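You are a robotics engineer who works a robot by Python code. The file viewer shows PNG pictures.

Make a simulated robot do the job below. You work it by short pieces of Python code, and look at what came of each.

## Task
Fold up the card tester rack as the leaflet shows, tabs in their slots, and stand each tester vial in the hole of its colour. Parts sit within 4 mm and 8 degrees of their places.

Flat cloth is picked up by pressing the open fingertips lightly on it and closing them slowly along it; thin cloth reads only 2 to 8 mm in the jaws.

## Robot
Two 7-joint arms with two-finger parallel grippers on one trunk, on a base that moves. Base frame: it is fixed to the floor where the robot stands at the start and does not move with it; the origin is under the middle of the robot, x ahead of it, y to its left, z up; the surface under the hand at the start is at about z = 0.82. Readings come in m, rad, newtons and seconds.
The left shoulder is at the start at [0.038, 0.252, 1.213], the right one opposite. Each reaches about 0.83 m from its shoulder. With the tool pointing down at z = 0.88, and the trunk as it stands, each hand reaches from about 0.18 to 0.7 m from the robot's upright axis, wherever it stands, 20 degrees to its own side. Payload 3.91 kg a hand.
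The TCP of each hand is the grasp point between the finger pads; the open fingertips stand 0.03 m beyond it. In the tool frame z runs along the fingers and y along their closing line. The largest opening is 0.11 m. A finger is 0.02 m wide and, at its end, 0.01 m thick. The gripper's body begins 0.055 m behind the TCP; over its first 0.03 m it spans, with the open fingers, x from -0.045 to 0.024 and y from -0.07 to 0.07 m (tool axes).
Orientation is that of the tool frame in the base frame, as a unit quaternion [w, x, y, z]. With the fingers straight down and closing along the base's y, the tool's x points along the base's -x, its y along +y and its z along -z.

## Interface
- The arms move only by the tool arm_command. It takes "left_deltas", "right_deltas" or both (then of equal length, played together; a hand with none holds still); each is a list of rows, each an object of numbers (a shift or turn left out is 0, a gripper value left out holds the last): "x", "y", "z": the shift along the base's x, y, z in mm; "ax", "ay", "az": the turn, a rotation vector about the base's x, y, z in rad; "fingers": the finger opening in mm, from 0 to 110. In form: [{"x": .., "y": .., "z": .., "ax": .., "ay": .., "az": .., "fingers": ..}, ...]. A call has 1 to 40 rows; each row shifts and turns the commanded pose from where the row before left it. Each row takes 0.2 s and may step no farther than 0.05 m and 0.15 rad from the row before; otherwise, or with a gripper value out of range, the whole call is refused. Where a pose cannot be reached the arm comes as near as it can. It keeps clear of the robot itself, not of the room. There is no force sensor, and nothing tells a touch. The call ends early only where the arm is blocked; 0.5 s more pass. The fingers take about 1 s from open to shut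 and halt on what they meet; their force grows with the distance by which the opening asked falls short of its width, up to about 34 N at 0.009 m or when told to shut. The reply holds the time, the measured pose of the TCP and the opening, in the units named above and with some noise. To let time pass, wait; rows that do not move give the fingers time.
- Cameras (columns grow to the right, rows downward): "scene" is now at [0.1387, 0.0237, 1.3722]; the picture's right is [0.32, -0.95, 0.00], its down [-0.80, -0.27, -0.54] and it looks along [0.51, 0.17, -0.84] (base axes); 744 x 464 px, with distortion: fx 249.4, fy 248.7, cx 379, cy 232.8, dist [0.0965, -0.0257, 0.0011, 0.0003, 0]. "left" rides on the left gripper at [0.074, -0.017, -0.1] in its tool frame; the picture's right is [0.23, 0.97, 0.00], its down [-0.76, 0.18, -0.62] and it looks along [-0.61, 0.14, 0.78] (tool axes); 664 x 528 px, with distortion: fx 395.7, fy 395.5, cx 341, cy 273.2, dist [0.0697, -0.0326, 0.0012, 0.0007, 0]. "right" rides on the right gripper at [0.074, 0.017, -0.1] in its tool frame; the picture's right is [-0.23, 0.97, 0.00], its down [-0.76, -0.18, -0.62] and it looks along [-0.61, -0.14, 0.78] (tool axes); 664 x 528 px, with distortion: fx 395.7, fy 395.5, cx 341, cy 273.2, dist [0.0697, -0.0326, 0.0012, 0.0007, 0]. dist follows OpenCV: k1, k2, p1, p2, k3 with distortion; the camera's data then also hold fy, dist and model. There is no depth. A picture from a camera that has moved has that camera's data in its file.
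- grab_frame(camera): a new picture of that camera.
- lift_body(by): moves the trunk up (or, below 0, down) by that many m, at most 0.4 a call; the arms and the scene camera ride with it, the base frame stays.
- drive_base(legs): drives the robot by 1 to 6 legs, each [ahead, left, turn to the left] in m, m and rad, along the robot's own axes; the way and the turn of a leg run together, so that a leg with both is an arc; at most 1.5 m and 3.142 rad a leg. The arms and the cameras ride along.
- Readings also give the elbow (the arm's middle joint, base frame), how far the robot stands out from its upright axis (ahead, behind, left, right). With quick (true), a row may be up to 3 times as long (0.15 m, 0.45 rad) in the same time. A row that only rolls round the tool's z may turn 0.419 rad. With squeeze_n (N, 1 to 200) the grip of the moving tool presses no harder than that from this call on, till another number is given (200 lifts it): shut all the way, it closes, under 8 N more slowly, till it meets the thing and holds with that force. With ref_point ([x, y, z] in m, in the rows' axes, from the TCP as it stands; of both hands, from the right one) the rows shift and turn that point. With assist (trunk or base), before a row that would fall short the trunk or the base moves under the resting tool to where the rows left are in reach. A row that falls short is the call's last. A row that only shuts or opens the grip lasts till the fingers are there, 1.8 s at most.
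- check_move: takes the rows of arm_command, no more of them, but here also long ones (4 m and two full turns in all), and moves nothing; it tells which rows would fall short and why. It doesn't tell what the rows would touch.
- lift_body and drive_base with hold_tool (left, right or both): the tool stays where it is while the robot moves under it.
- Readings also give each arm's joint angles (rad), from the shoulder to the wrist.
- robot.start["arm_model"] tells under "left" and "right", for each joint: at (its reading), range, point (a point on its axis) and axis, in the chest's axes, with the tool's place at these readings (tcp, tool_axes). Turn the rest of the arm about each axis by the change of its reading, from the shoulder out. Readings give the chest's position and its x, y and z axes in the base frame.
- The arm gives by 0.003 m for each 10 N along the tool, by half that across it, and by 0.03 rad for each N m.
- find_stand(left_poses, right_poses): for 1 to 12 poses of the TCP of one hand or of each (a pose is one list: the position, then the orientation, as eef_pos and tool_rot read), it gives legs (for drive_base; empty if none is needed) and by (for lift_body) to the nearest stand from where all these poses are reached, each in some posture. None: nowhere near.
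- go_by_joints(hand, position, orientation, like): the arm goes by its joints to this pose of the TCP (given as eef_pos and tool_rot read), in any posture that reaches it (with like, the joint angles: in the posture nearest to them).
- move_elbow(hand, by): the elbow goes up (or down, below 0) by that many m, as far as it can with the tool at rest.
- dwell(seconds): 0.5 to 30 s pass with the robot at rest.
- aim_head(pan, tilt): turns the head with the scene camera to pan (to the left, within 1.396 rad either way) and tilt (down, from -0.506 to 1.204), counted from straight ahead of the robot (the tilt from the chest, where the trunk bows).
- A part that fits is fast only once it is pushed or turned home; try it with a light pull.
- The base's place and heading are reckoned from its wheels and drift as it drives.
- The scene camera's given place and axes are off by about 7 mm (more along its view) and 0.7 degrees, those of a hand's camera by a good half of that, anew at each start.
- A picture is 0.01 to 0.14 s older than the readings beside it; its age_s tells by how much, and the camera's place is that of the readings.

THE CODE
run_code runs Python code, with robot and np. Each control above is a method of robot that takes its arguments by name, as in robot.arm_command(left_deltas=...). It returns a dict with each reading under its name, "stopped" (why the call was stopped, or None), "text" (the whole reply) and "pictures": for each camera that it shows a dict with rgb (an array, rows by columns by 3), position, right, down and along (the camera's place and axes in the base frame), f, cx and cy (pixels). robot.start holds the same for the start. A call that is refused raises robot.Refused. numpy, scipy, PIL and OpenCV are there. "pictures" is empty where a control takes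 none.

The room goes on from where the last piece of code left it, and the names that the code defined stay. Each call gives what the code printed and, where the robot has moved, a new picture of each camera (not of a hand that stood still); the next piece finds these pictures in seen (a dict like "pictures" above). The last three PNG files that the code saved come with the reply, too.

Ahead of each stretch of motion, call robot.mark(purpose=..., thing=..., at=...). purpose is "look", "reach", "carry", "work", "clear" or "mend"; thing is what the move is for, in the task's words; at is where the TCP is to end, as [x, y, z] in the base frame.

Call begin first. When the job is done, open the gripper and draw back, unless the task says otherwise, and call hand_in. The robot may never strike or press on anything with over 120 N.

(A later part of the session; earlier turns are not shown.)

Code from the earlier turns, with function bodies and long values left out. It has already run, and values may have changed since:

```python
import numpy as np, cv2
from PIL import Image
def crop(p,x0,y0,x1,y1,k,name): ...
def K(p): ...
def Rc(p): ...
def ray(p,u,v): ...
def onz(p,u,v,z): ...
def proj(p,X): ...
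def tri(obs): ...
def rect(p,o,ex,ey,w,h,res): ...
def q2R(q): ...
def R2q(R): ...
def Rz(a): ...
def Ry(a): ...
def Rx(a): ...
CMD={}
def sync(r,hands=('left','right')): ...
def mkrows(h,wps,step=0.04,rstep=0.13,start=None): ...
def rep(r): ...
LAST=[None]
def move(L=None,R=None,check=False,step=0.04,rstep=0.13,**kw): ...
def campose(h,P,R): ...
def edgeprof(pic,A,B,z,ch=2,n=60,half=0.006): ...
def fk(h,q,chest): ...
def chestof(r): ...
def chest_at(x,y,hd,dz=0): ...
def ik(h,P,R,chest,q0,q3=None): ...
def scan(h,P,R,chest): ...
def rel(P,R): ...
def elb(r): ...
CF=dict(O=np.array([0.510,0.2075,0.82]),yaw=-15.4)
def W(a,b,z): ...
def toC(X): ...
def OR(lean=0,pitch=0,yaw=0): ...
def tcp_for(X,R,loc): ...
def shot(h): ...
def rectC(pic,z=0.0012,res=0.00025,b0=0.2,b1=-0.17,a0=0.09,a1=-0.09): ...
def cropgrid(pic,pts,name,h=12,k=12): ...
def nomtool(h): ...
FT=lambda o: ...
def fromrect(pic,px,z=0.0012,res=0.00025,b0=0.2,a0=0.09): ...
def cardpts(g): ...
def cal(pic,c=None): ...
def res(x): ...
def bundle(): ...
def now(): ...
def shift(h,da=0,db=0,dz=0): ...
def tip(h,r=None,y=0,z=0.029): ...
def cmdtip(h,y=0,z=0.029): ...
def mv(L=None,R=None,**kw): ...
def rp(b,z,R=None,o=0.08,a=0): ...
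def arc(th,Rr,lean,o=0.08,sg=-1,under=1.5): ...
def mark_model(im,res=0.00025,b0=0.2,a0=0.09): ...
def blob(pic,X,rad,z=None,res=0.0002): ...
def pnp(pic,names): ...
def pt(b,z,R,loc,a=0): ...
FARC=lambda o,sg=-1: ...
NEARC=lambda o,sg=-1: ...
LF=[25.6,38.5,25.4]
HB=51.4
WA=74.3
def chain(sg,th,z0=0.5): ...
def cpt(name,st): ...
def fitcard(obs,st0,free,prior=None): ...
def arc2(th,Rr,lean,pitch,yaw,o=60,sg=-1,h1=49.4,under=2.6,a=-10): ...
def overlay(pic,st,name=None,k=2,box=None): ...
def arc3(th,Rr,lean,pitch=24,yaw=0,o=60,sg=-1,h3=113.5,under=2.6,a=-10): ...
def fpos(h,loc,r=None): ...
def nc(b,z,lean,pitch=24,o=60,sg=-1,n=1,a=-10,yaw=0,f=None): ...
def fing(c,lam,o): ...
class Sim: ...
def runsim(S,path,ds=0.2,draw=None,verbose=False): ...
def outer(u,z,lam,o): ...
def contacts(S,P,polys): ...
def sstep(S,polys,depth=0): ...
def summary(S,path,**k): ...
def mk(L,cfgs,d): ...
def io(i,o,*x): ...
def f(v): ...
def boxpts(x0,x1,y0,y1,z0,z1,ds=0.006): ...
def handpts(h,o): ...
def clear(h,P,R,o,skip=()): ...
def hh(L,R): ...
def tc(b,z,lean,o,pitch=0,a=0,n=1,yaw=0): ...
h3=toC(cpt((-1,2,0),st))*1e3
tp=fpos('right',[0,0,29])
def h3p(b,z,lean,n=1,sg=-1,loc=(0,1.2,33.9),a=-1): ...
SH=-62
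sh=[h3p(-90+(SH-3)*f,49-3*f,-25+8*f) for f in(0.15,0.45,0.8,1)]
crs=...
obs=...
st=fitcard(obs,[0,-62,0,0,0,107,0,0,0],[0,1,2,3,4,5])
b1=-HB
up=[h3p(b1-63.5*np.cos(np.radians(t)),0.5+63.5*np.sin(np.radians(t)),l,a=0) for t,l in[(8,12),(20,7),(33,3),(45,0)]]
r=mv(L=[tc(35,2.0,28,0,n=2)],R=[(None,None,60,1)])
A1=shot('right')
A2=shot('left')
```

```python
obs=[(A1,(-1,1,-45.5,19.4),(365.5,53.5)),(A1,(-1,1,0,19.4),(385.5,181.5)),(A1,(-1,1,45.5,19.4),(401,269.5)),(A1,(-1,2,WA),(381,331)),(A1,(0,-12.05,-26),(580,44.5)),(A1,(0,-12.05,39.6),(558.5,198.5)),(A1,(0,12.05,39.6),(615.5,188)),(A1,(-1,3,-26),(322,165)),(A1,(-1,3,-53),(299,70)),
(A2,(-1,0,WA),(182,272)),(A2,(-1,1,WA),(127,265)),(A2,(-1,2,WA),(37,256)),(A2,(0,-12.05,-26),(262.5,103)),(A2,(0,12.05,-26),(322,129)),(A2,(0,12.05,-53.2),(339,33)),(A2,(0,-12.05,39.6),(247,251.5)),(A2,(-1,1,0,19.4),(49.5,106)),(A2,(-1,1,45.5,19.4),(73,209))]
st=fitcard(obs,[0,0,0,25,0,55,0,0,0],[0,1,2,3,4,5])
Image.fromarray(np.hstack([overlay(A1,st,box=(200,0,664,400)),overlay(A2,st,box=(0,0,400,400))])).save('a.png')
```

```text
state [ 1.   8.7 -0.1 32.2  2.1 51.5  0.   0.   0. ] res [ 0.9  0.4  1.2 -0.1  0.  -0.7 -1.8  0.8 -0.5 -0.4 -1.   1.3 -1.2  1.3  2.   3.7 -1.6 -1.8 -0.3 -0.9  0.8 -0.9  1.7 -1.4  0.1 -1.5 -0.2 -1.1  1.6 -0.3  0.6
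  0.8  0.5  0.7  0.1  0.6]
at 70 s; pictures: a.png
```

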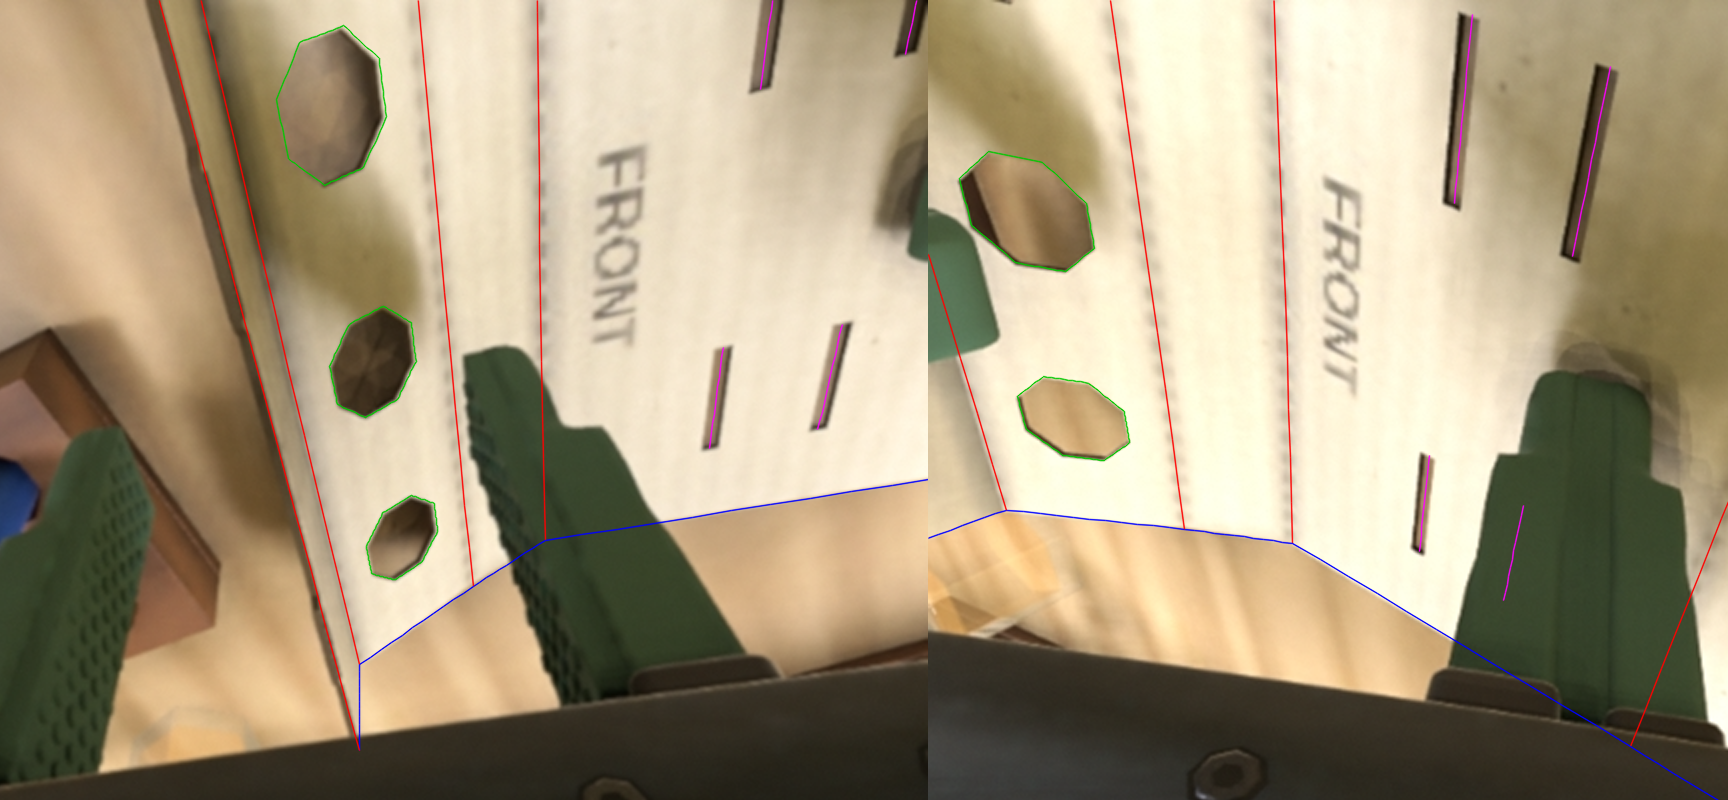

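```python
CF['O']=W(st[0]*1e-3,st[1]*1e-3,0);CF['yaw']+=st[2]
pre=[outer(-76,47,0,60),outer(-62,33,12,60),outer(-42,22,25,64),outer(-22,18,35,68),outer(-5,18,40,72),outer(4,17.5,43,72),outer(10,17.5,44,72)]
cr=[io((47,60),(10,17.5)),io((55,46),(9,16)),io((60,33),(7,13)),io((60,22),(3,8)),io((56,16),(0,5)),io((50,13),(-1,5),0.6),io((45,12),(-1,7)),io((40,11),(-1,9))]
print(cr)
for mu,du in[(0.8,0),(0.5,2),(1.2,2),(0.5,-2),(1.2,-2)]:
    pp=[(w[0]+du,)+w[1:] for w in pre+cr]
    print(mu,du,summary(Sim(LF,[32,2,51.5],mu=mu,hard=0.2,ty=40),pp,draw='a.png' if du==0 else None))
def sw(w,sg=-1,pitch=0,a=0,n=1,db=0,f=True):
    """model row -> waypoint"""
    u,z,lam,o=w[:4];R=OR(sg*lam,pitch);return (pt(sg*(HB-u)+db,z+0.5,R,[0,-sg*o/2,29],a),R,float(o) if f else None,n)
ww=[sw(w) for w in pre[1:]+cr];Lp=(*CMD['left'],0)
for w in ww: print(np.round(w[0],3),clear('right',*w[:3]),hh(Lp,w))
move(R=ww,check=True)
```

```text
[(47, 60, 49.0, 56.3), (55, 46, 33.1, 54.9), (60, 33, 20.7, 56.6), (60, 22, 13.8, 58.7), (56, 16, 11.1, 57.1), (50, 13, 8.9, 51.6, 0.6), (45, 12, 6.2, 46.3), (40, 11, 2.8, 41.0)]
0.8 0 32/2/52 36/5/52 43/9/52 76/2/52 104/2/52 121/2/52 121/2/52 121/14/60 122/31/60 117/48/62 110/63/64 101/77/67 95/84/74 88/92/84 tip 40,0
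0.5 2 32/2/52 38/6/52 44/10/52 82/2/52 110/2/52 126/2/52 126/2/52 126/9/56 127/23/59 126/37/65 119/54/68 107/72/70 98/83/74 89/92/82 tip 41,-0
1.2 2 32/2/52 37/6/52 44/10/52 82/2/52 110/2/52 125/2/52 126/2/52 127/8/56 128/23/59 127/36/65 119/53/69 108/70/72 97/83/74 89/93/80 tip 42,-0
0.5 -2 32/2/52 35/4/52 42/9/52 70/2/52 98/2/52 116/2/52 116/3/52 116/20/62 115/38/62 104/55/70 98/67/72 92/76/75 88/79/84 88/80/97 tip 39,9
1.2 -2 32/2/52 35/4/52 42/9/52 70/2/52 98/2/52 115/2/52 116/2/56 116/18/66 115/37/63 112/54/61 106/69/64 96/83/66 92/87/70 88/92/84 tip 40,0
[0.479 0.086 0.89 ] fingers-stand 30 46
[0.482 0.099 0.884] body-orange 11 45
[0.486 0.113 0.883] body-orange 6 31
[0.49  0.127 0.885] body-orange 12 16
[0.492 0.134 0.885] body-orange 13 12
[0.493 0.139 0.885] body-orange 17 8
[0.491 0.13  0.88 ] body-orange 5 26
[0.494 0.139 0.877] body-orange 27 19
[0.496 0.146 0.872] body-orange 47 1
[0.496 0.147 0.865] body-orange 53 1
[0.495 0.145 0.861] body-orange 53 1
[0.495 0.143 0.86 ] body-orange 53 1
[0.494 0.142 0.86 ] body-orange 54 1
[0.494 0.141 0.861] body-orange 58 1
19 rows right hand would fall short: row 19 (row 19: the arm would meet the robot's body; short by 0.001 m and 0.052 rad; no clear posture reaches the last pose from here; it does with the base 0.1 m ahead and 0.0 to the left; it does with the tool turned by [0.227, 0.122, 0.017] rad about the base axes; with assist the robot looks for a place from which the rows are in reach)
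at 70 s; pictures: scene, a.png
```

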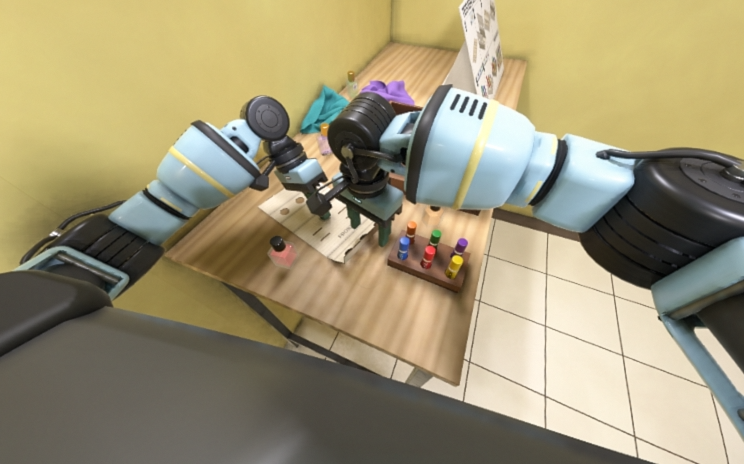

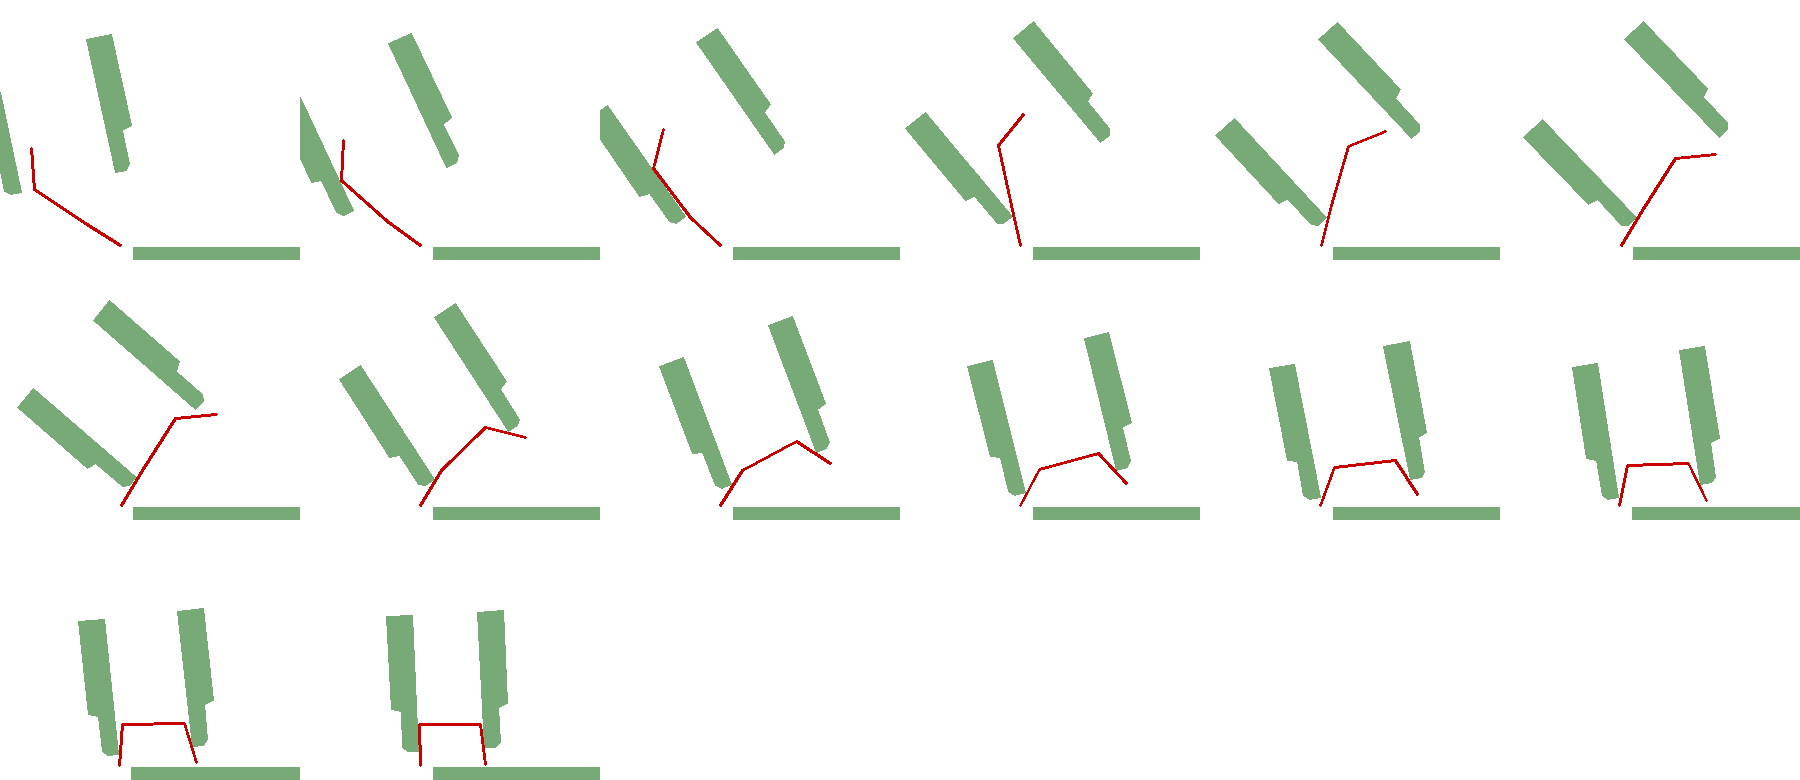

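```python
pre=[outer(-76,47,0,60),outer(-62,34,9,60),outer(-42,24,19,64),outer(-22,19,29,68),outer(-5,18,37,68),outer(4,17.5,42,68),outer(10,17.5,45,68)]
cr=[io((49,59),(10,17.5)),io((56,46),(9,16)),io((60,33),(7,13),0.3),io((60,22),(3,8)),io((56,16),(0,5)),io((50,13),(-1,5)),io((45,12),(-1,7)),io((40,11),(-1,9))]
for mu,du in[(0.8,0),(0.5,2),(1.2,2),(0.5,-2),(1.2,-2)]:
    pp=[(w[0]+du,)+w[1:] for w in pre+cr];S=Sim(LF,[32,2,51.5],mu=mu,hard=0.2,ty=40)
    print(mu,du,summary(S,pp,draw='a.png' if du==0 else None),'base %.1f'%(S.q[3]*50))
ww=[sw(w,a=-12) for w in pre[1:]+cr]
for w in ww[:9]: print(np.round(w[0],3),clear('right',*w[:3]),hh(Lp,w))
```

```text
0.8 0 32/2/52 38/6/52 46/11/52 76/2/52 104/2/52 121/2/52 121/2/52 121/13/60 110/43/64 109/58/64 109/65/63 103/76/67 95/85/73 88/92/84 tip 40,0 base 0.1
0.5 2 32/2/52 40/7/52 47/12/52 82/2/52 110/2/52 126/2/52 126/2/52 126/8/56 112/41/64 111/51/67 109/61/69 100/73/73 94/80/81 88/86/90 tip 40,4 base 2.1
1.2 2 32/2/52 39/8/52 47/12/52 82/2/52 110/2/52 125/2/52 125/2/52 127/8/56 128/21/63 128/33/68 150/6/87 151/6/105 105/73/86 91/89/87 tip 40,0 base 1.5
0.5 -2 32/2/52 37/5/52 45/10/52 70/2/52 98/2/52 116/2/52 116/4/53 116/20/62 104/47/66 100/60/70 99/65/72 91/74/78 88/77/87 87/77/99 tip 39,11 base -1.7
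1.2 -2 32/2/52 37/6/52 45/11/52 70/2/52 98/2/52 115/2/52 115/1/62 116/16/70 114/34/70 109/56/63 104/68/65 99/77/68 91/85/75 88/89/88 tip 40,3 base -1.8
[0.468 0.091 0.889] fingers-stand 33 39
[0.472 0.106 0.884] body-blue 24 38
[0.476 0.121 0.883] body-orange 21 27
[0.479 0.131 0.884] body-orange 21 19
[0.48  0.136 0.884] body-orange 19 15
[0.481 0.14  0.884] body-orange 20 12
[0.48  0.135 0.88 ] body-blue 15 24
[0.482 0.143 0.878] body-orange 32 17
[0.484 0.149 0.872] body-orange 49 1
at 70 s; pictures: a.png
```

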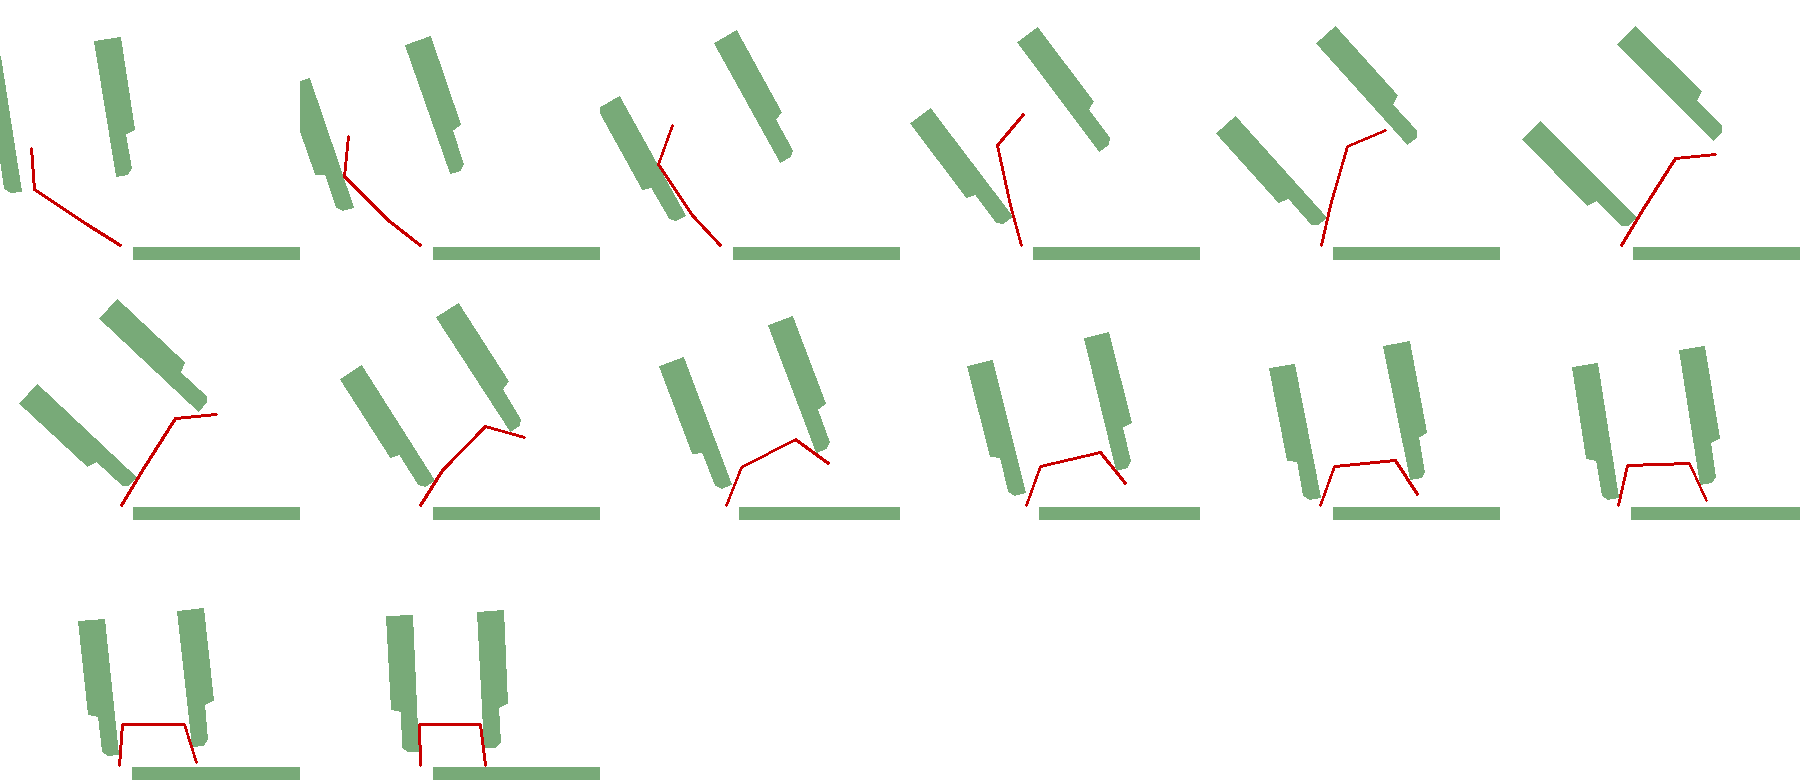

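```python
robot.mark(purpose="work",thing="card tester rack, front wall and top",at=list(ww[-1][0]))
ww=[sw(w,a=-12*min(1,(i+1)/2)) for i,w in enumerate(pre[1:])]
r=mv(L=[(shift('left',dz=-0.002),None,None,1)],R=ww,rstep=0.149)
A1=shot('right');A2=shot('left')
print(fpos('right',[0,-34,29]),fpos('right',[0,34,29]))
Image.fromarray(np.hstack([overlay(A1,[0,0,0,121,2,52,0,0,0],box=(0,0,560,400)),overlay(A2,[0,0,0,121,2,52,0,0,0],box=(0,0,400,400))])).save('a.png')
```

```text
t 71.7 stopped None
left [0.5115, 0.2107, 0.8507] err mm [-1.6 -1.   3.5] deg [-0.2 -0.2  0.1] open 0.0 q [1.335, 0.665, -0.667, 1.494, 1.463, -1.792, 0.187] elbow [0.2456, 0.3694, 0.9478]
right [0.4817, 0.1408, 0.8824] err mm [ 0.4  0.9 -1.8] deg [-0.4 -0.2  0. ] open 0.0679 q [1.773, 0.077, -1.524, 1.6, -2.199, 0.881, -1.098] elbow [0.443, -0.2982, 1.0161]
chest [0.0737, -0.1001, 1.1232] [0.8684, 0.1246, -0.4799] base [0.0259, -0.1008, 0.146]
[-11.6388 -40.6448  16.2697] [-11.9554   7.7042  64.0847]
at 72 s; pictures: scene, right, a.png
```

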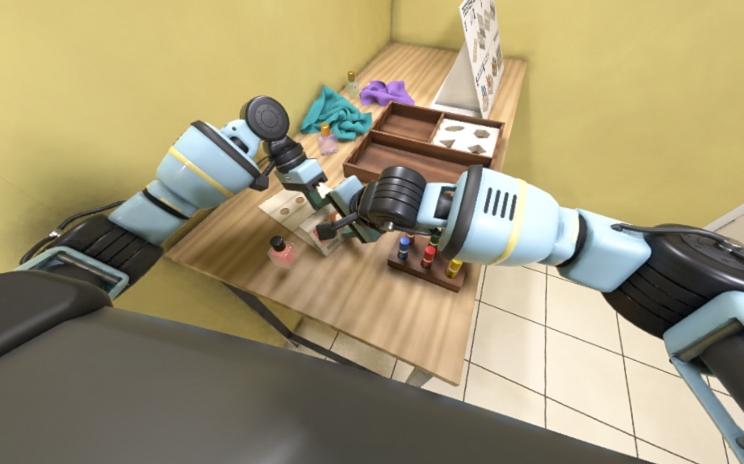

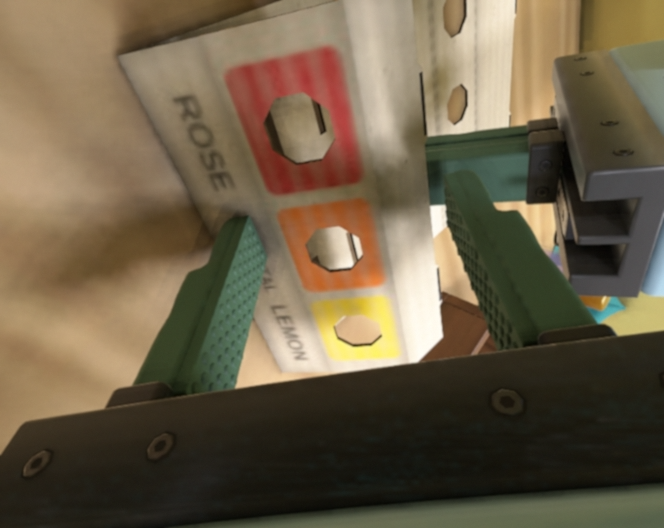

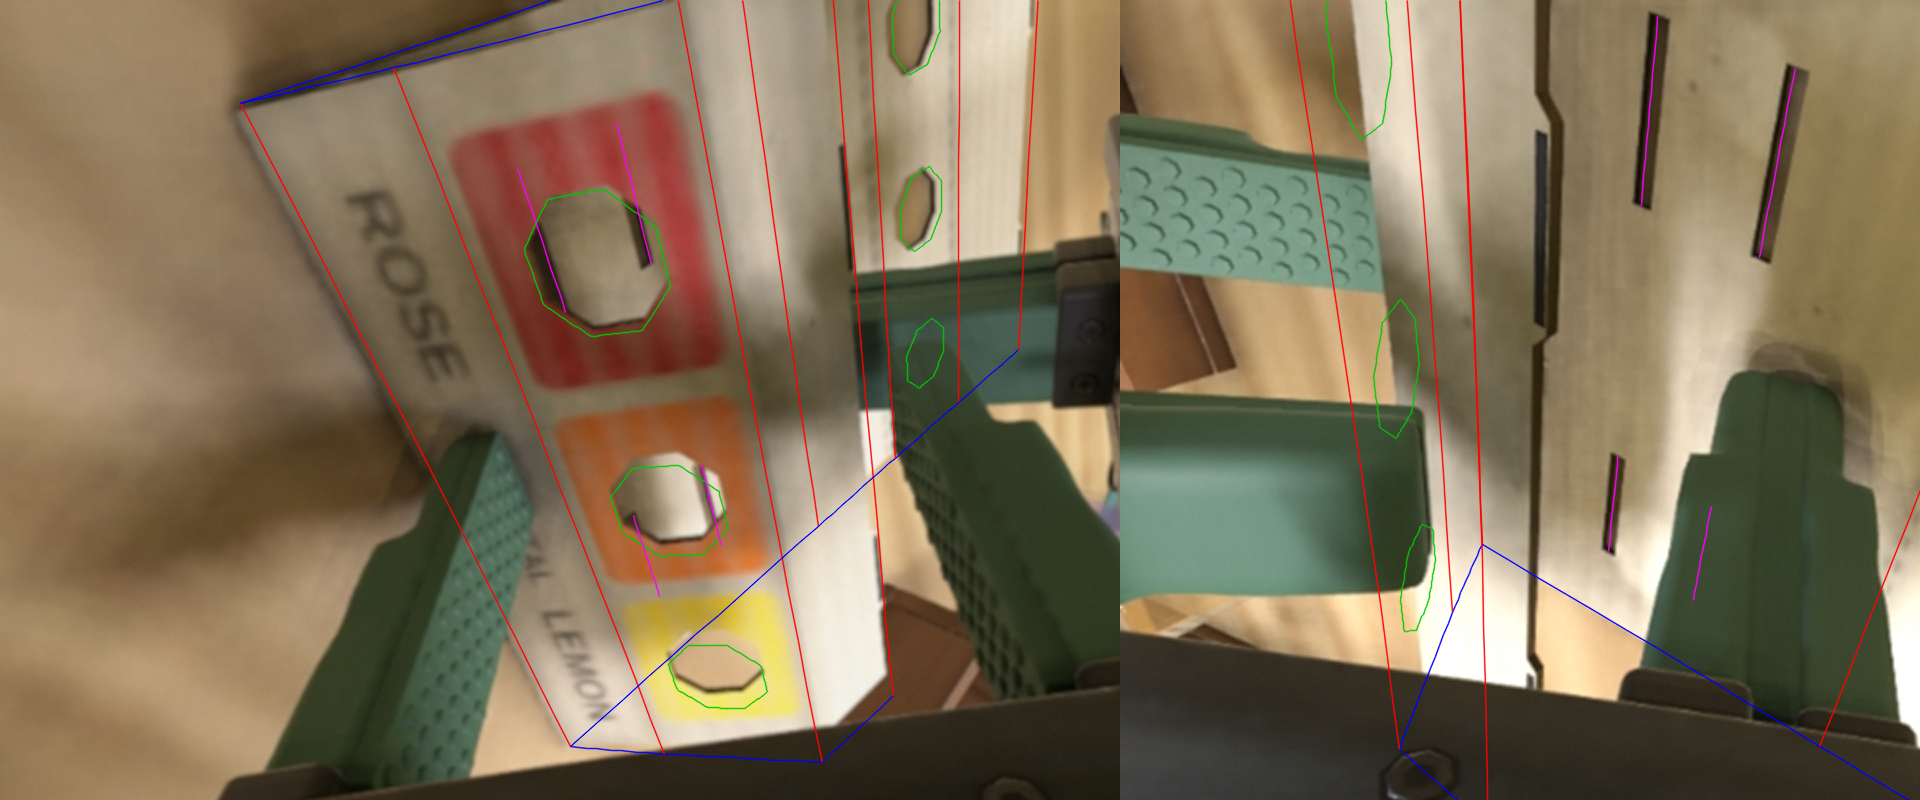

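```python
obs=[(A1,(-1,1,-45.5,19.4),(299,129)),(A1,(-1,1,0,19.4),(334,249)),(A1,(-1,1,45.5,19.4),(358,331)),(A1,(-1,3,WA),(442.5,336)),(A2,(-1,3,-26),(208,171)),(A2,(-1,3,-53),(208,48)),
(A2,(0,-12.05,-26),(262.5,103)),(A2,(0,12.05,-26),(322,129)),(A2,(0,12.05,-53.2),(339,33)),(A2,(0,-12.05,39.6),(247,251.5))]
st=fitcard(obs,[0,0,0,124,2,52,0,0,0],[0,1,2,3]);P_,d_=chain(-1,st[3:6]);print([(a+[HB+st[1],-0.5]).round(1) for a in P_])
```

```text
state [  0.1   0.2  -0.3 125.4   2.   52.    0.    0.    0. ] res [ 3.3 -0.7  2.3  1.   1.5  1.5  0.1  2.2 -0.2  2.4  1.6 -5.3 -1.7 -0.3 -2.2  0.3 -0.7  1.8 -1.   1.2]
[array([0.2, 0. ]), array([15. , 20.9]), array([38.4, 51.4]), array([63.8, 51.7])]
at 72 s; pictures: none, as the robot has not moved
```

```python
st0=[outer(-5,18,37,68),outer(4,17,42,68),outer(10.5,16.3,45,68)]
cr=[io((52.5,56),(10.5,16.3)),io((58,44),(9,15)),io((61,32),(6,12),0.3),io((60,22),(3,8)),io((56,15.5),(0,5)),io((50,12.5),(-1,5)),io((45,11.5),(-1,7)),io((40,10.5),(-1,9))]
print(cr)
for mu,du in[(0.8,0),(0.5,0),(1.3,0),(0.5,-1.5),(1.2,1.5)]:
    pp=st0+[(w[0]+du,)+w[1:] for w in cr];S=Sim(LF,[49,2,51.5],mu=mu,hard=0.2,ty=40)
    print(mu,du,summary(S,pp),'base %.1f'%(S.q[3]*50))
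def corr(w,du=-0.6,dz=1.4): return (w[0]+du,w[1]+dz)+tuple(w[2:4])
w1=[sw(corr((cr[0][0],cr[0][1],cr[0][2],57)),a=-12,n=2),sw(corr((cr[1][0],cr[1][1],cr[1][2],57)),a=-12,n=3)]
print([hh((*CMD['left'],0),w) for w in w1],[clear('right',*w[:3]) for w in w1])
r=mv(R=w1)
A1=shot('right');A2=shot('left');Image.fromarray(A2['rgb']).save('a.png')
print(fpos('right',[0,-28.5,29])+[0,HB,-0.5],fpos('right',[0,28.5,29])+[0,HB,-0.5])
```

```text
[(52.5, 56, 43.4, 57.8), (58, 44, 30.6, 56.9), (61, 32, 20.0, 58.5, 0.3), (60, 22, 13.8, 58.7), (56, 15.5, 10.6, 57.0), (50, 12.5, 8.4, 51.5), (45, 11.5, 5.6, 46.2), (40, 10.5, 2.1, 41.0)]
0.8 0 45/-8/53 40/-6/53 41/-5/52 44/5/52 42/18/52 35/30/53 28/41/52 29/43/52 35/39/52 43/34/52 tip -11,75 base 8.7
0.5 0 45/-8/53 40/-6/53 41/-5/52 44/5/52 42/18/52 35/30/53 28/41/52 29/43/52 36/39/52 43/34/52 tip -11,75 base 8.6
1.3 0 45/-8/53 40/-6/53 41/-5/52 44/5/50 42/19/50 35/30/53 28/41/52 29/43/52 35/39/52 43/34/52 tip -11,75 base 8.7
0.5 -1.5 45/-8/53 40/-6/53 40/-5/52 44/5/51 42/19/52 35/30/53 28/41/52 29/43/52 36/39/52 43/34/52 tip -11,75 base 7.1
1.2 1.5 45/-8/53 40/-6/53 41/-6/52 44/5/51 42/18/52 35/30/53 28/41/52 29/43/51 35/39/51 43/34/52 tip -11,75 base 10.2
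[20, 13] ['body-orange 18', 'body-orange 36']
t 73.1 stopped None
left [0.5115, 0.2108, 0.8507] err mm [-1.6 -0.9  3.5] deg [-0.4 -0.2  0.1] open 0.0 q [1.335, 0.665, -0.667, 1.494, 1.464, -1.792, 0.187] elbow [0.2456, 0.3694, 0.9478]
right [0.4824, 0.1452, 0.8767] err mm [-0.2  0.9 -1.3] deg [-0.4  0.1  0.1] open 0.0567 q [1.859, -0.052, -1.543, 1.422, -1.967, 1.08, -1.211] elbow [0.4405, -0.2532, 1.0438]
chest [0.0738, -0.0998, 1.1232] [0.8684, 0.1244, -0.4799] base [0.0259, -0.1008, 0.144]
[-12.3839   8.905   15.1995] [-12.5111  58.1775  43.856 ]
at 73 s; pictures: scene, right, a.png
```

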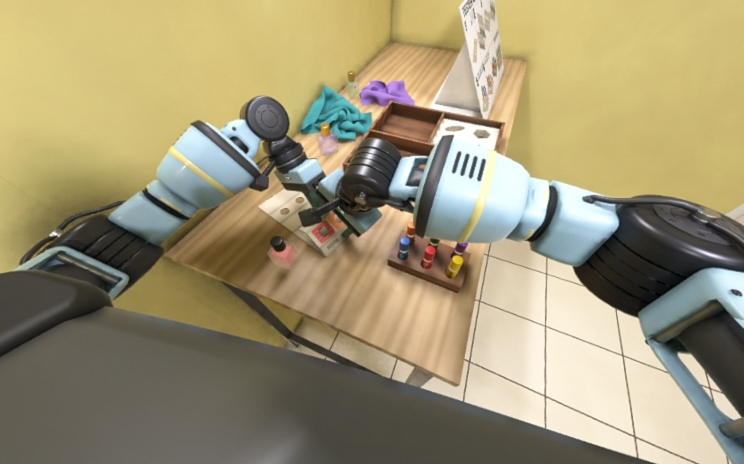

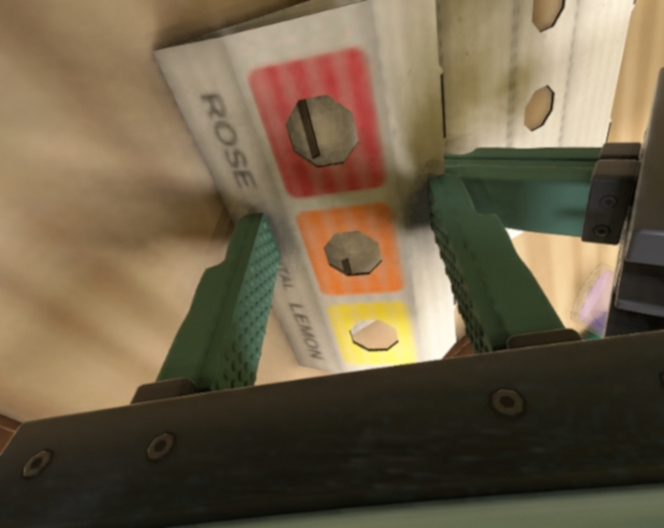

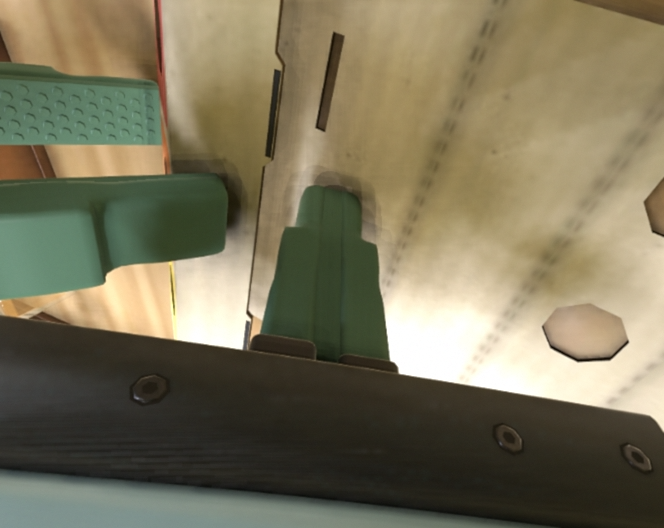

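```python
obs=[(A1,(-1,1,-45.5,19.4),(323,131)),(A1,(-1,1,0,19.4),(353,254)),(A1,(-1,1,45.5,19.4),(374,337)),(A1,(-1,0,-WA),(158,49)),(A2,(-1,3,-26),(265,166)),(A2,(-1,3,-53),(278,54)),
(A2,(0,12.05,-26),(322,129)),(A2,(0,12.05,-53.2),(339,33))]
st=fitcard(obs,[0,0,0,124,17,60,0,0,0],[0,1,2,3,4,5]);P_,d_=chain(-1,st[3:6]);print([(a+[HB+st[1],-0.5]).round(1) for a in P_])
Image.fromarray(np.hstack([overlay(A1,st,box=(100,0,560,400)),overlay(A2,st,box=(0,0,400,400))])).save('a.png')
st0=pre[:-1]+[outer(10.5,16.3,45,68)]
for mu,du in[(0.8,0),(0.5,0),(1.3,0),(0.5,-1.5),(1.2,1.5)]:
    pp=st0+cr[:2]+[(w[0]+du,)+w[1:] for w in cr[2:]];S=Sim(LF,[32,2,51.5],mu=mu,hard=0.2,ty=40)
    print(mu,du,summary(S,pp)[44:],'base %.1f'%(S.q[3]*50))
```

```text
state [  0.2   1.4  -0.4 133.5   0.8  65.1   0.    0.    0. ] res [-0.3  0.9 -0.1 -0.3 -0.5 -0.8 -4.3 -0.3  0.   2.2  0.5 -3.4  0.6  2.   2.7  3.7]
[array([1.4, 0. ]), array([19. , 18.6]), array([45.9, 46.1]), array([69.8, 37.7])]
0.8 0 4/2/52 124/2/52 123/14/59 112/41/63 110/56/65 112/62/64 103/75/68 95/84/75 89/92/84 tip 40,0 base -0.0
0.5 0 4/2/52 124/2/52 123/14/59 110/42/65 108/53/68 106/62/69 99/74/74 93/80/82 89/85/92 tip 40,5 base 0.0
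1.3 0 3/2/52 124/2/52 123/14/59 120/32/60 117/48/63 112/62/64 103/75/68 95/84/74 89/92/84 tip 40,0 base -0.0
0.5 -1.5 4/2/52 124/2/52 123/14/59 109/44/67 108/53/67 106/62/69 99/74/74 93/80/82 89/85/92 tip 40,5 base -1.5
1.2 1.5 4/2/52 124/2/52 123/14/59 125/26/60 124/38/68 135/27/86 124/47/91 100/78/81 91/89/87 tip 40,0 base 1.1
at 73 s; pictures: a.png
```

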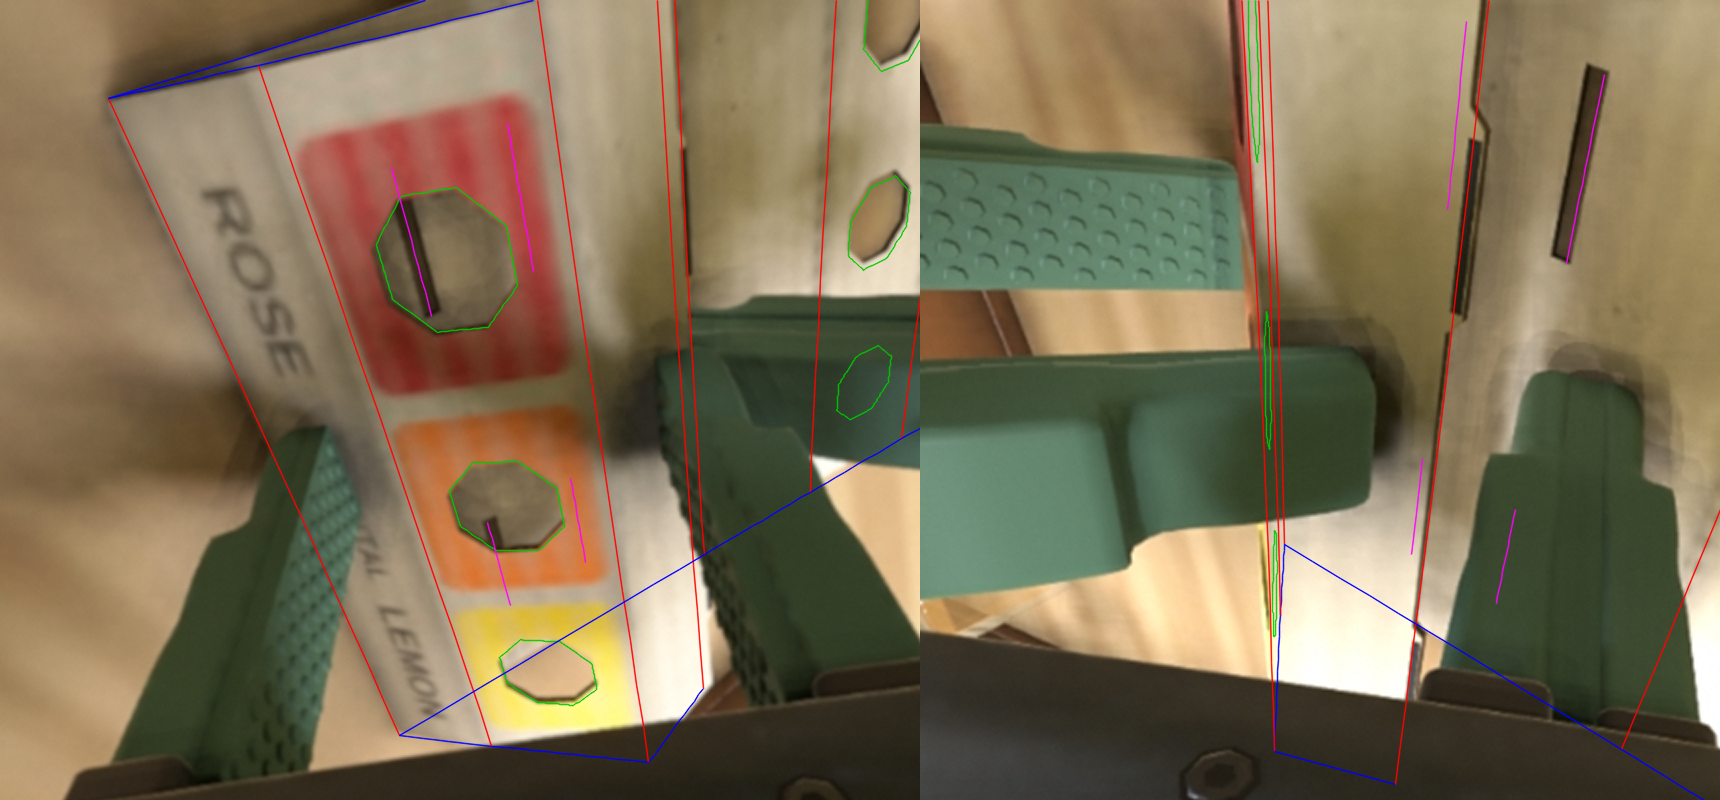

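```python
lw=[tc(40,14,26,0,n=1),tc(80,24,16,0,n=2)]
r=mv(L=lw)
rows=[((61,32,20.0,57),-4,2),((60,22,13.8,57),-12,2),((56,15.5,10.6,57),-22,2),((50.5,13,8.4,52),-33,2)]
w2=[sw(corr(w),a=-12,db=db,n=n) for w,db,n in rows]
print([hh((*CMD['left'],0),w) for w in w2],[clear('right',*w[:3]) for w in w2])
r=mv(R=w2)
A1=shot('right');A2=shot('left')
print(fpos('right',[0,-26,29])+[0,HB+33,-0.5],fpos('right',[0,26,29])+[0,HB+33,-0.5])
```

```text
t 74.2 stopped stopped in row 3 (left hand): the arm was blocked; the commanded pose is now the measured one
left [0.5189, 0.2319, 0.8629] err mm [ -8.3 -25.8 -10.6] deg [-7.4  1.7 -0.1] open 0.0 q [1.417, 0.717, -0.759, 1.485, 1.468, -1.777, 0.178] elbow [0.2485, 0.3832, 0.9714]
right [0.4824, 0.1448, 0.8757] err mm [-0.2  0.5 -2.3] deg [-0.4  0.1  0.1] open 0.0567 q [1.855, -0.051, -1.543, 1.424, -1.97, 1.079, -1.21] elbow [0.4426, -0.2527, 1.0427]
chest [0.0745, -0.0978, 1.1239] [0.8686, 0.1244, -0.4797] base [0.0259, -0.1008, 0.144]
time_s: 74.2
left_eef_pos: [0.5189, 0.2319, 0.8629]
left_tool_rot: [-0.025, 0.136, 0.969, -0.203]
left_opening: 0.0
left_joint angles: [1.417, 0.717, -0.759, 1.485, 1.468, -1.777, 0.178]
left_elbow: [0.2485, 0.3832, 0.9714]
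right_eef_pos: [0.4824, 0.1448, 0.8757]
right_tool_rot: [0.036, 0.132, 0.957, 0.258]
right_opening: 0.0567
right_joint angles: [1.855, -0.051, -1.543, 1.424, -1.97, 1.079, -1.21]
right_elbow: [0.4426, -0.2527, 1.0427]
left joints allow a turn about the tool's z of: [3.142, -2.793]
trunk travel left (down, up): [-0.379, 0.136]
robot x, y, heading: [0.0259, -0.1008, 0.144]
stands out: [0.624, 0.298, 0.535, 0.31]
chest position: [0.0745, -0.0978, 1.1239]
chest axes: [[0.8686, 0.1244, -0.4797], [-0.1418, 0.9899, 0.0], [0.4748, 0.068, 0.8775]]
head pan, tilt: [0.251, 0.948]
stopped in row 3 (left hand): the arm was blocked; the commanded pose is now the measured one
[21, 21, 31, 42] ['body-orange 47', 'body-orange 45', 'body-orange 36', 'body-orange 27']
t 76.2 stopped None
left [0.5185, 0.2317, 0.863] err mm [ -8.7 -26.  -10.5] deg [-7.4  1.7 -0.1] open 0.0 q [1.417, 0.717, -0.759, 1.487, 1.468, -1.777, 0.178] elbow [0.2485, 0.3832, 0.9714]
right [0.4752, 0.1171, 0.8611] err mm [ 1.1  2.8 -0.3] deg [-0.4  0.   0.4] open 0.0522 q [1.92, -0.176, -1.585, 1.222, -1.752, 1.396, -1.321] elbow [0.4283, -0.2122, 1.0669]
chest [0.0743, -0.0979, 1.124] [0.8687, 0.1244, -0.4795] base [0.0259, -0.1009, 0.146]
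[-11.5049   1.253    6.6602] [-11.8626  52.7458  13.897 ]
at 76 s; pictures: scene, right, left
```

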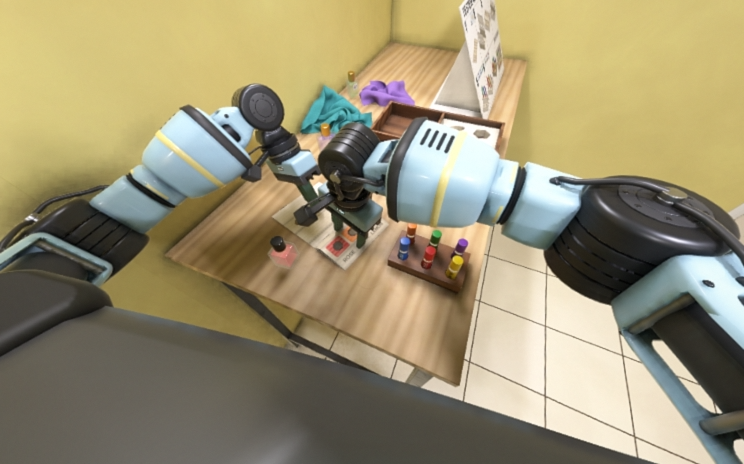

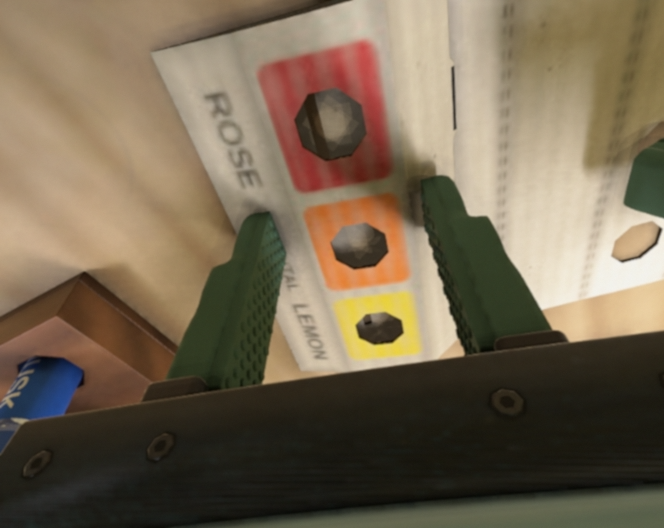

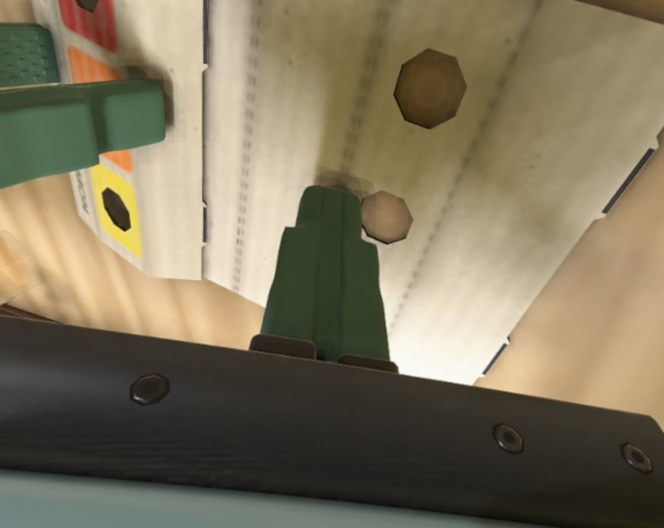

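```python
sync(LAST[0],('left',))
obs=[(A1,(-1,1,-45.5,19.4),(331,125)),(A1,(-1,1,0,19.4),(359,247)),(A1,(-1,1,45.5,19.4),(380,329)),(A1,(-1,0,-WA),(154,53)),(A1,(-1,0,WA),(303,370)),(A1,(1,1,45.5,19.4),(636,242)),
(A2,(-1,3,WA),(203,280)),(A2,(-1,2,WA),(147,276)),(A2,(-1,1,45.5,19.4),(115,209)),(A2,(1,1,0,19.4),(429,88)),(A2,(1,1,45.5,19.4),(386,217)),(A2,(1,0,WA),(236,293))]
st=fitcard(obs,[0,-33,0,130,50,40,0,0,0],[0,1,2,3,4,5]);P_,d_=chain(-1,st[3:6]);print([(a+[HB,-0.5]).round(1) for a in P_])
Image.fromarray(np.hstack([overlay(A1,st,box=(100,0,560,400)),overlay(A2,st,box=(0,0,400,400))])).save('a.png')
for loc in([0,-26,29],[0,26,29]): print(fpos('right',loc)+[0,HB-st[1],-0.5])
```

```text
state [ -7.1 -46.7   8.2 156.    2.9  43.9   0.    0.    0. ] res [-30.3  -8.4  -4.6  -7.2  10.7  -6.8 -33.9   6.2  19.7  -7.2  28.1 -51.4  -1.3  -0.7  -1.3  -1.2  -1.5  -5.8 -25.   66.3  -3.3  48.3  19.6 -16.5]
[array([0., 0.]), array([23.4, 10.4]), array([59.3, 24.3]), array([82.7, 14.5])]
[-11.5049  14.995    6.6602]
[-11.8626  66.4878  13.897 ]
at 76 s; pictures: a.png
```

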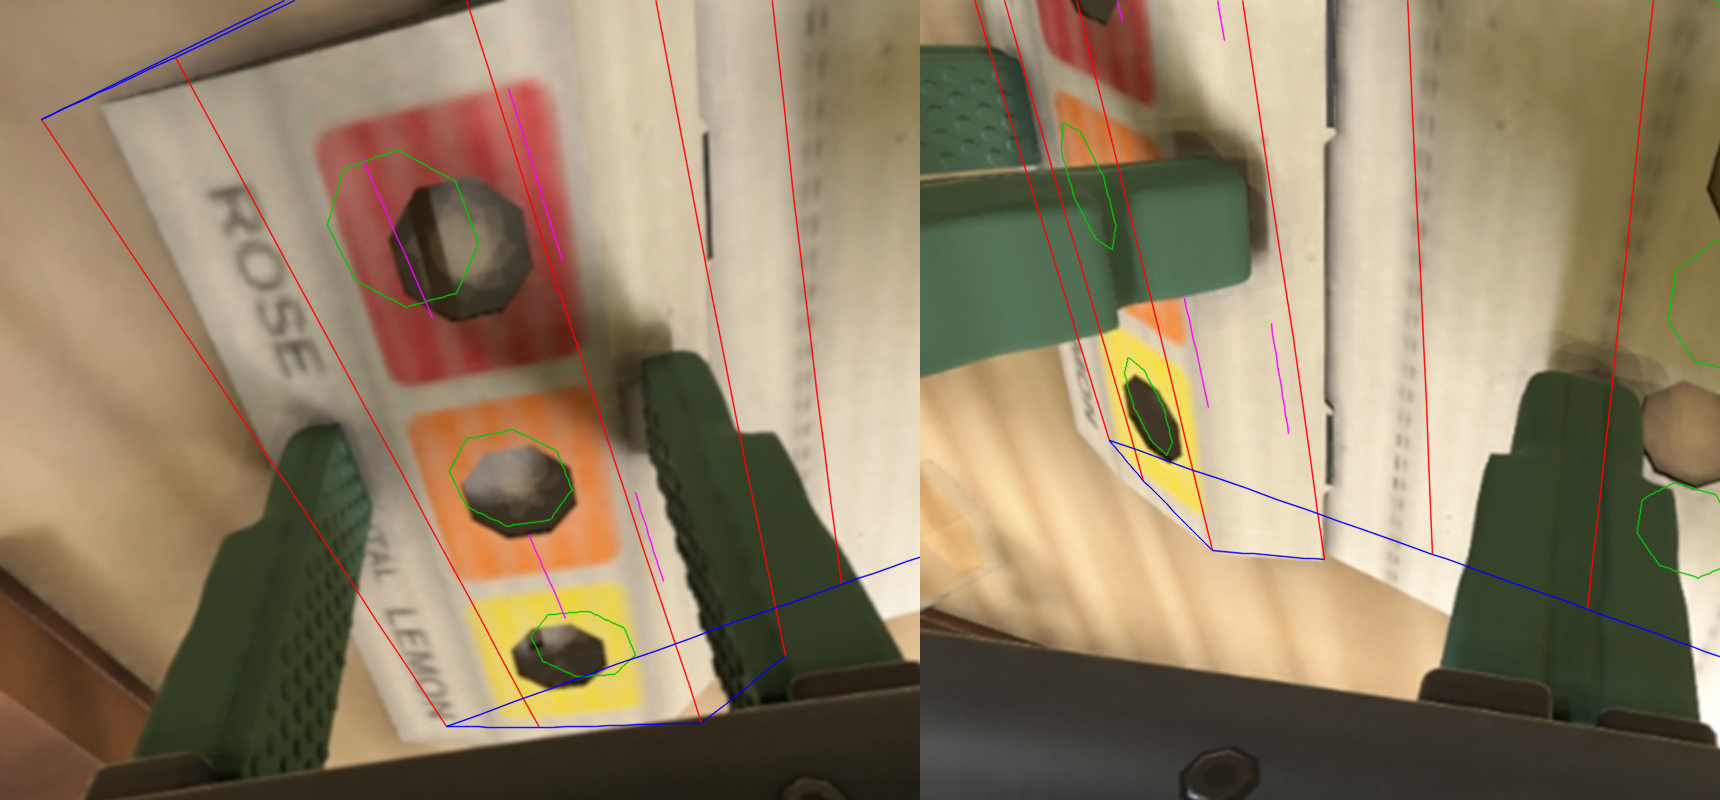

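```python
obs=[(A1,(-1,1,-45.5,19.4),(331,125)),(A1,(-1,1,0,19.4),(359,247)),(A1,(-1,1,45.5,19.4),(380,329)),(A1,(-1,0,-WA),(155,53)),(A1,(-1,0,WA),(303,370)),(A1,(1,1,45.5,19.4),(636,242)),
(A2,(-1,3,WA),(203,280)),(A2,(-1,2,WA),(147,276)),(A2,(-1,1,45.5,19.4),(115,209)),(A2,(1,1,-45.5,19.4),(429,88)),(A2,(1,1,0,19.4),(386,217)),(A2,(1,0,WA),(236,293))]
st=fitcard(obs,[0,-33,0,130,50,40,0,0,0],[0,1,2,3,4,5]);P_,d_=chain(-1,st[3:6]);print([(a+[HB,-0.5]).round(1) for a in P_])
Image.fromarray(np.hstack([overlay(A1,st,box=(100,0,664,400)),overlay(A2,st,box=(0,0,450,400))])).save('a.png')
for loc in([0,-26,29],[0,26,29]): print(fpos('right',loc)+[0,HB-st[1],-0.5])
```

```text
state [  1.4 -46.8   0.2 159.8   9.5  42.    0.    0.    0. ] res [-0.3  2.   0.7  0.  -0.3 -0.2 -0.6 -0.9  0.1  0.6  0.6  0.8 -1.4 -0.3  0.7 -0.6  1.1  0.1  1.   0.  -0.5 -0.3  0.2 -0.6]
[array([0., 0.]), array([24. ,  8.8]), array([61.9, 15.9]), array([83.6,  2.7])]
[-11.5049  15.1011   6.6602]
[-11.8626  66.5938  13.897 ]
at 76 s; pictures: none, as the robot has not moved
```

```python
_force=Sim.force
def force2(S,q,polys,q0,P0,polys0):
    fb0=S.fb
    if getattr(S,'mut',None) is not None: S.fb=fb0+S.mut*(0.23+S.V)
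    out=_force(S,q,polys,q0,P0,polys0);S.fb=fb0;return out
Sim.force=force2;Sim.V=0.
_step=Sim.step
def step2(S,polys):
    _step(S,polys);P=S.pts(S.q);V=0
    for key,j,t,fi,e,tt,nx,nz,pen in S.contacts(P,S.allp(polys,S.q)):
        if fi<2 and key in S.C: N,T,_=S.C[key];V-=N*nz+T*nx
    S.V=max(0,0.5*S.V+0.5*V)
Sim.step=step2
done=st0+[(52.5,56,43.4,57),(58,44,30.6,57),(58,44,30.6,57,0.0),(61+1-4,32.5,20,57),(60+1.5-12,22.5,13.8,57),(56+2-22,16,10.6,57),(50.5+2.2-33,13.9,8.4,52)]
for mu in(0.6,1.0,1.4):
    for mut in(0.2,0.5):
        S=Sim(LF,[32,2,51.5],mu=mu,hard=0.2,ty=40);S.mut=mut
        print(mu,mut,summary(S,done)[44:],'base %.1f'%(S.q[3]*50+33))
```

```text
0.6 0.2 4/2/52 124/2/52 123/15/58 109/31/60 110/43/65 113/52/64 111/61/65 103/72/69 tip 55,5 base 0.8
0.6 0.5 4/2/52 124/2/52 123/15/58 123/15/58 113/40/63 102/63/68 105/69/67 103/73/68 tip 55,5 base 0.8
1.0 0.2 4/2/52 124/2/52 123/15/58 123/15/58 114/40/62 113/52/64 113/60/64 104/73/67 tip 56,4 base 0.7
1.0 0.5 4/2/52 124/2/52 123/15/58 123/15/58 114/40/62 102/64/67 105/70/66 103/73/67 tip 56,4 base 0.8
1.4 0.2 3/3/52 124/3/52 123/15/57 123/15/57 114/40/61 113/52/63 113/60/63 104/73/67 tip 56,4 base 0.6
1.4 0.5 3/3/52 124/3/52 123/15/57 123/15/57 114/40/61 102/64/67 105/70/66 104/73/67 tip 56,4 base 0.7
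at 76 s; pictures: none, as the robot has not moved
```

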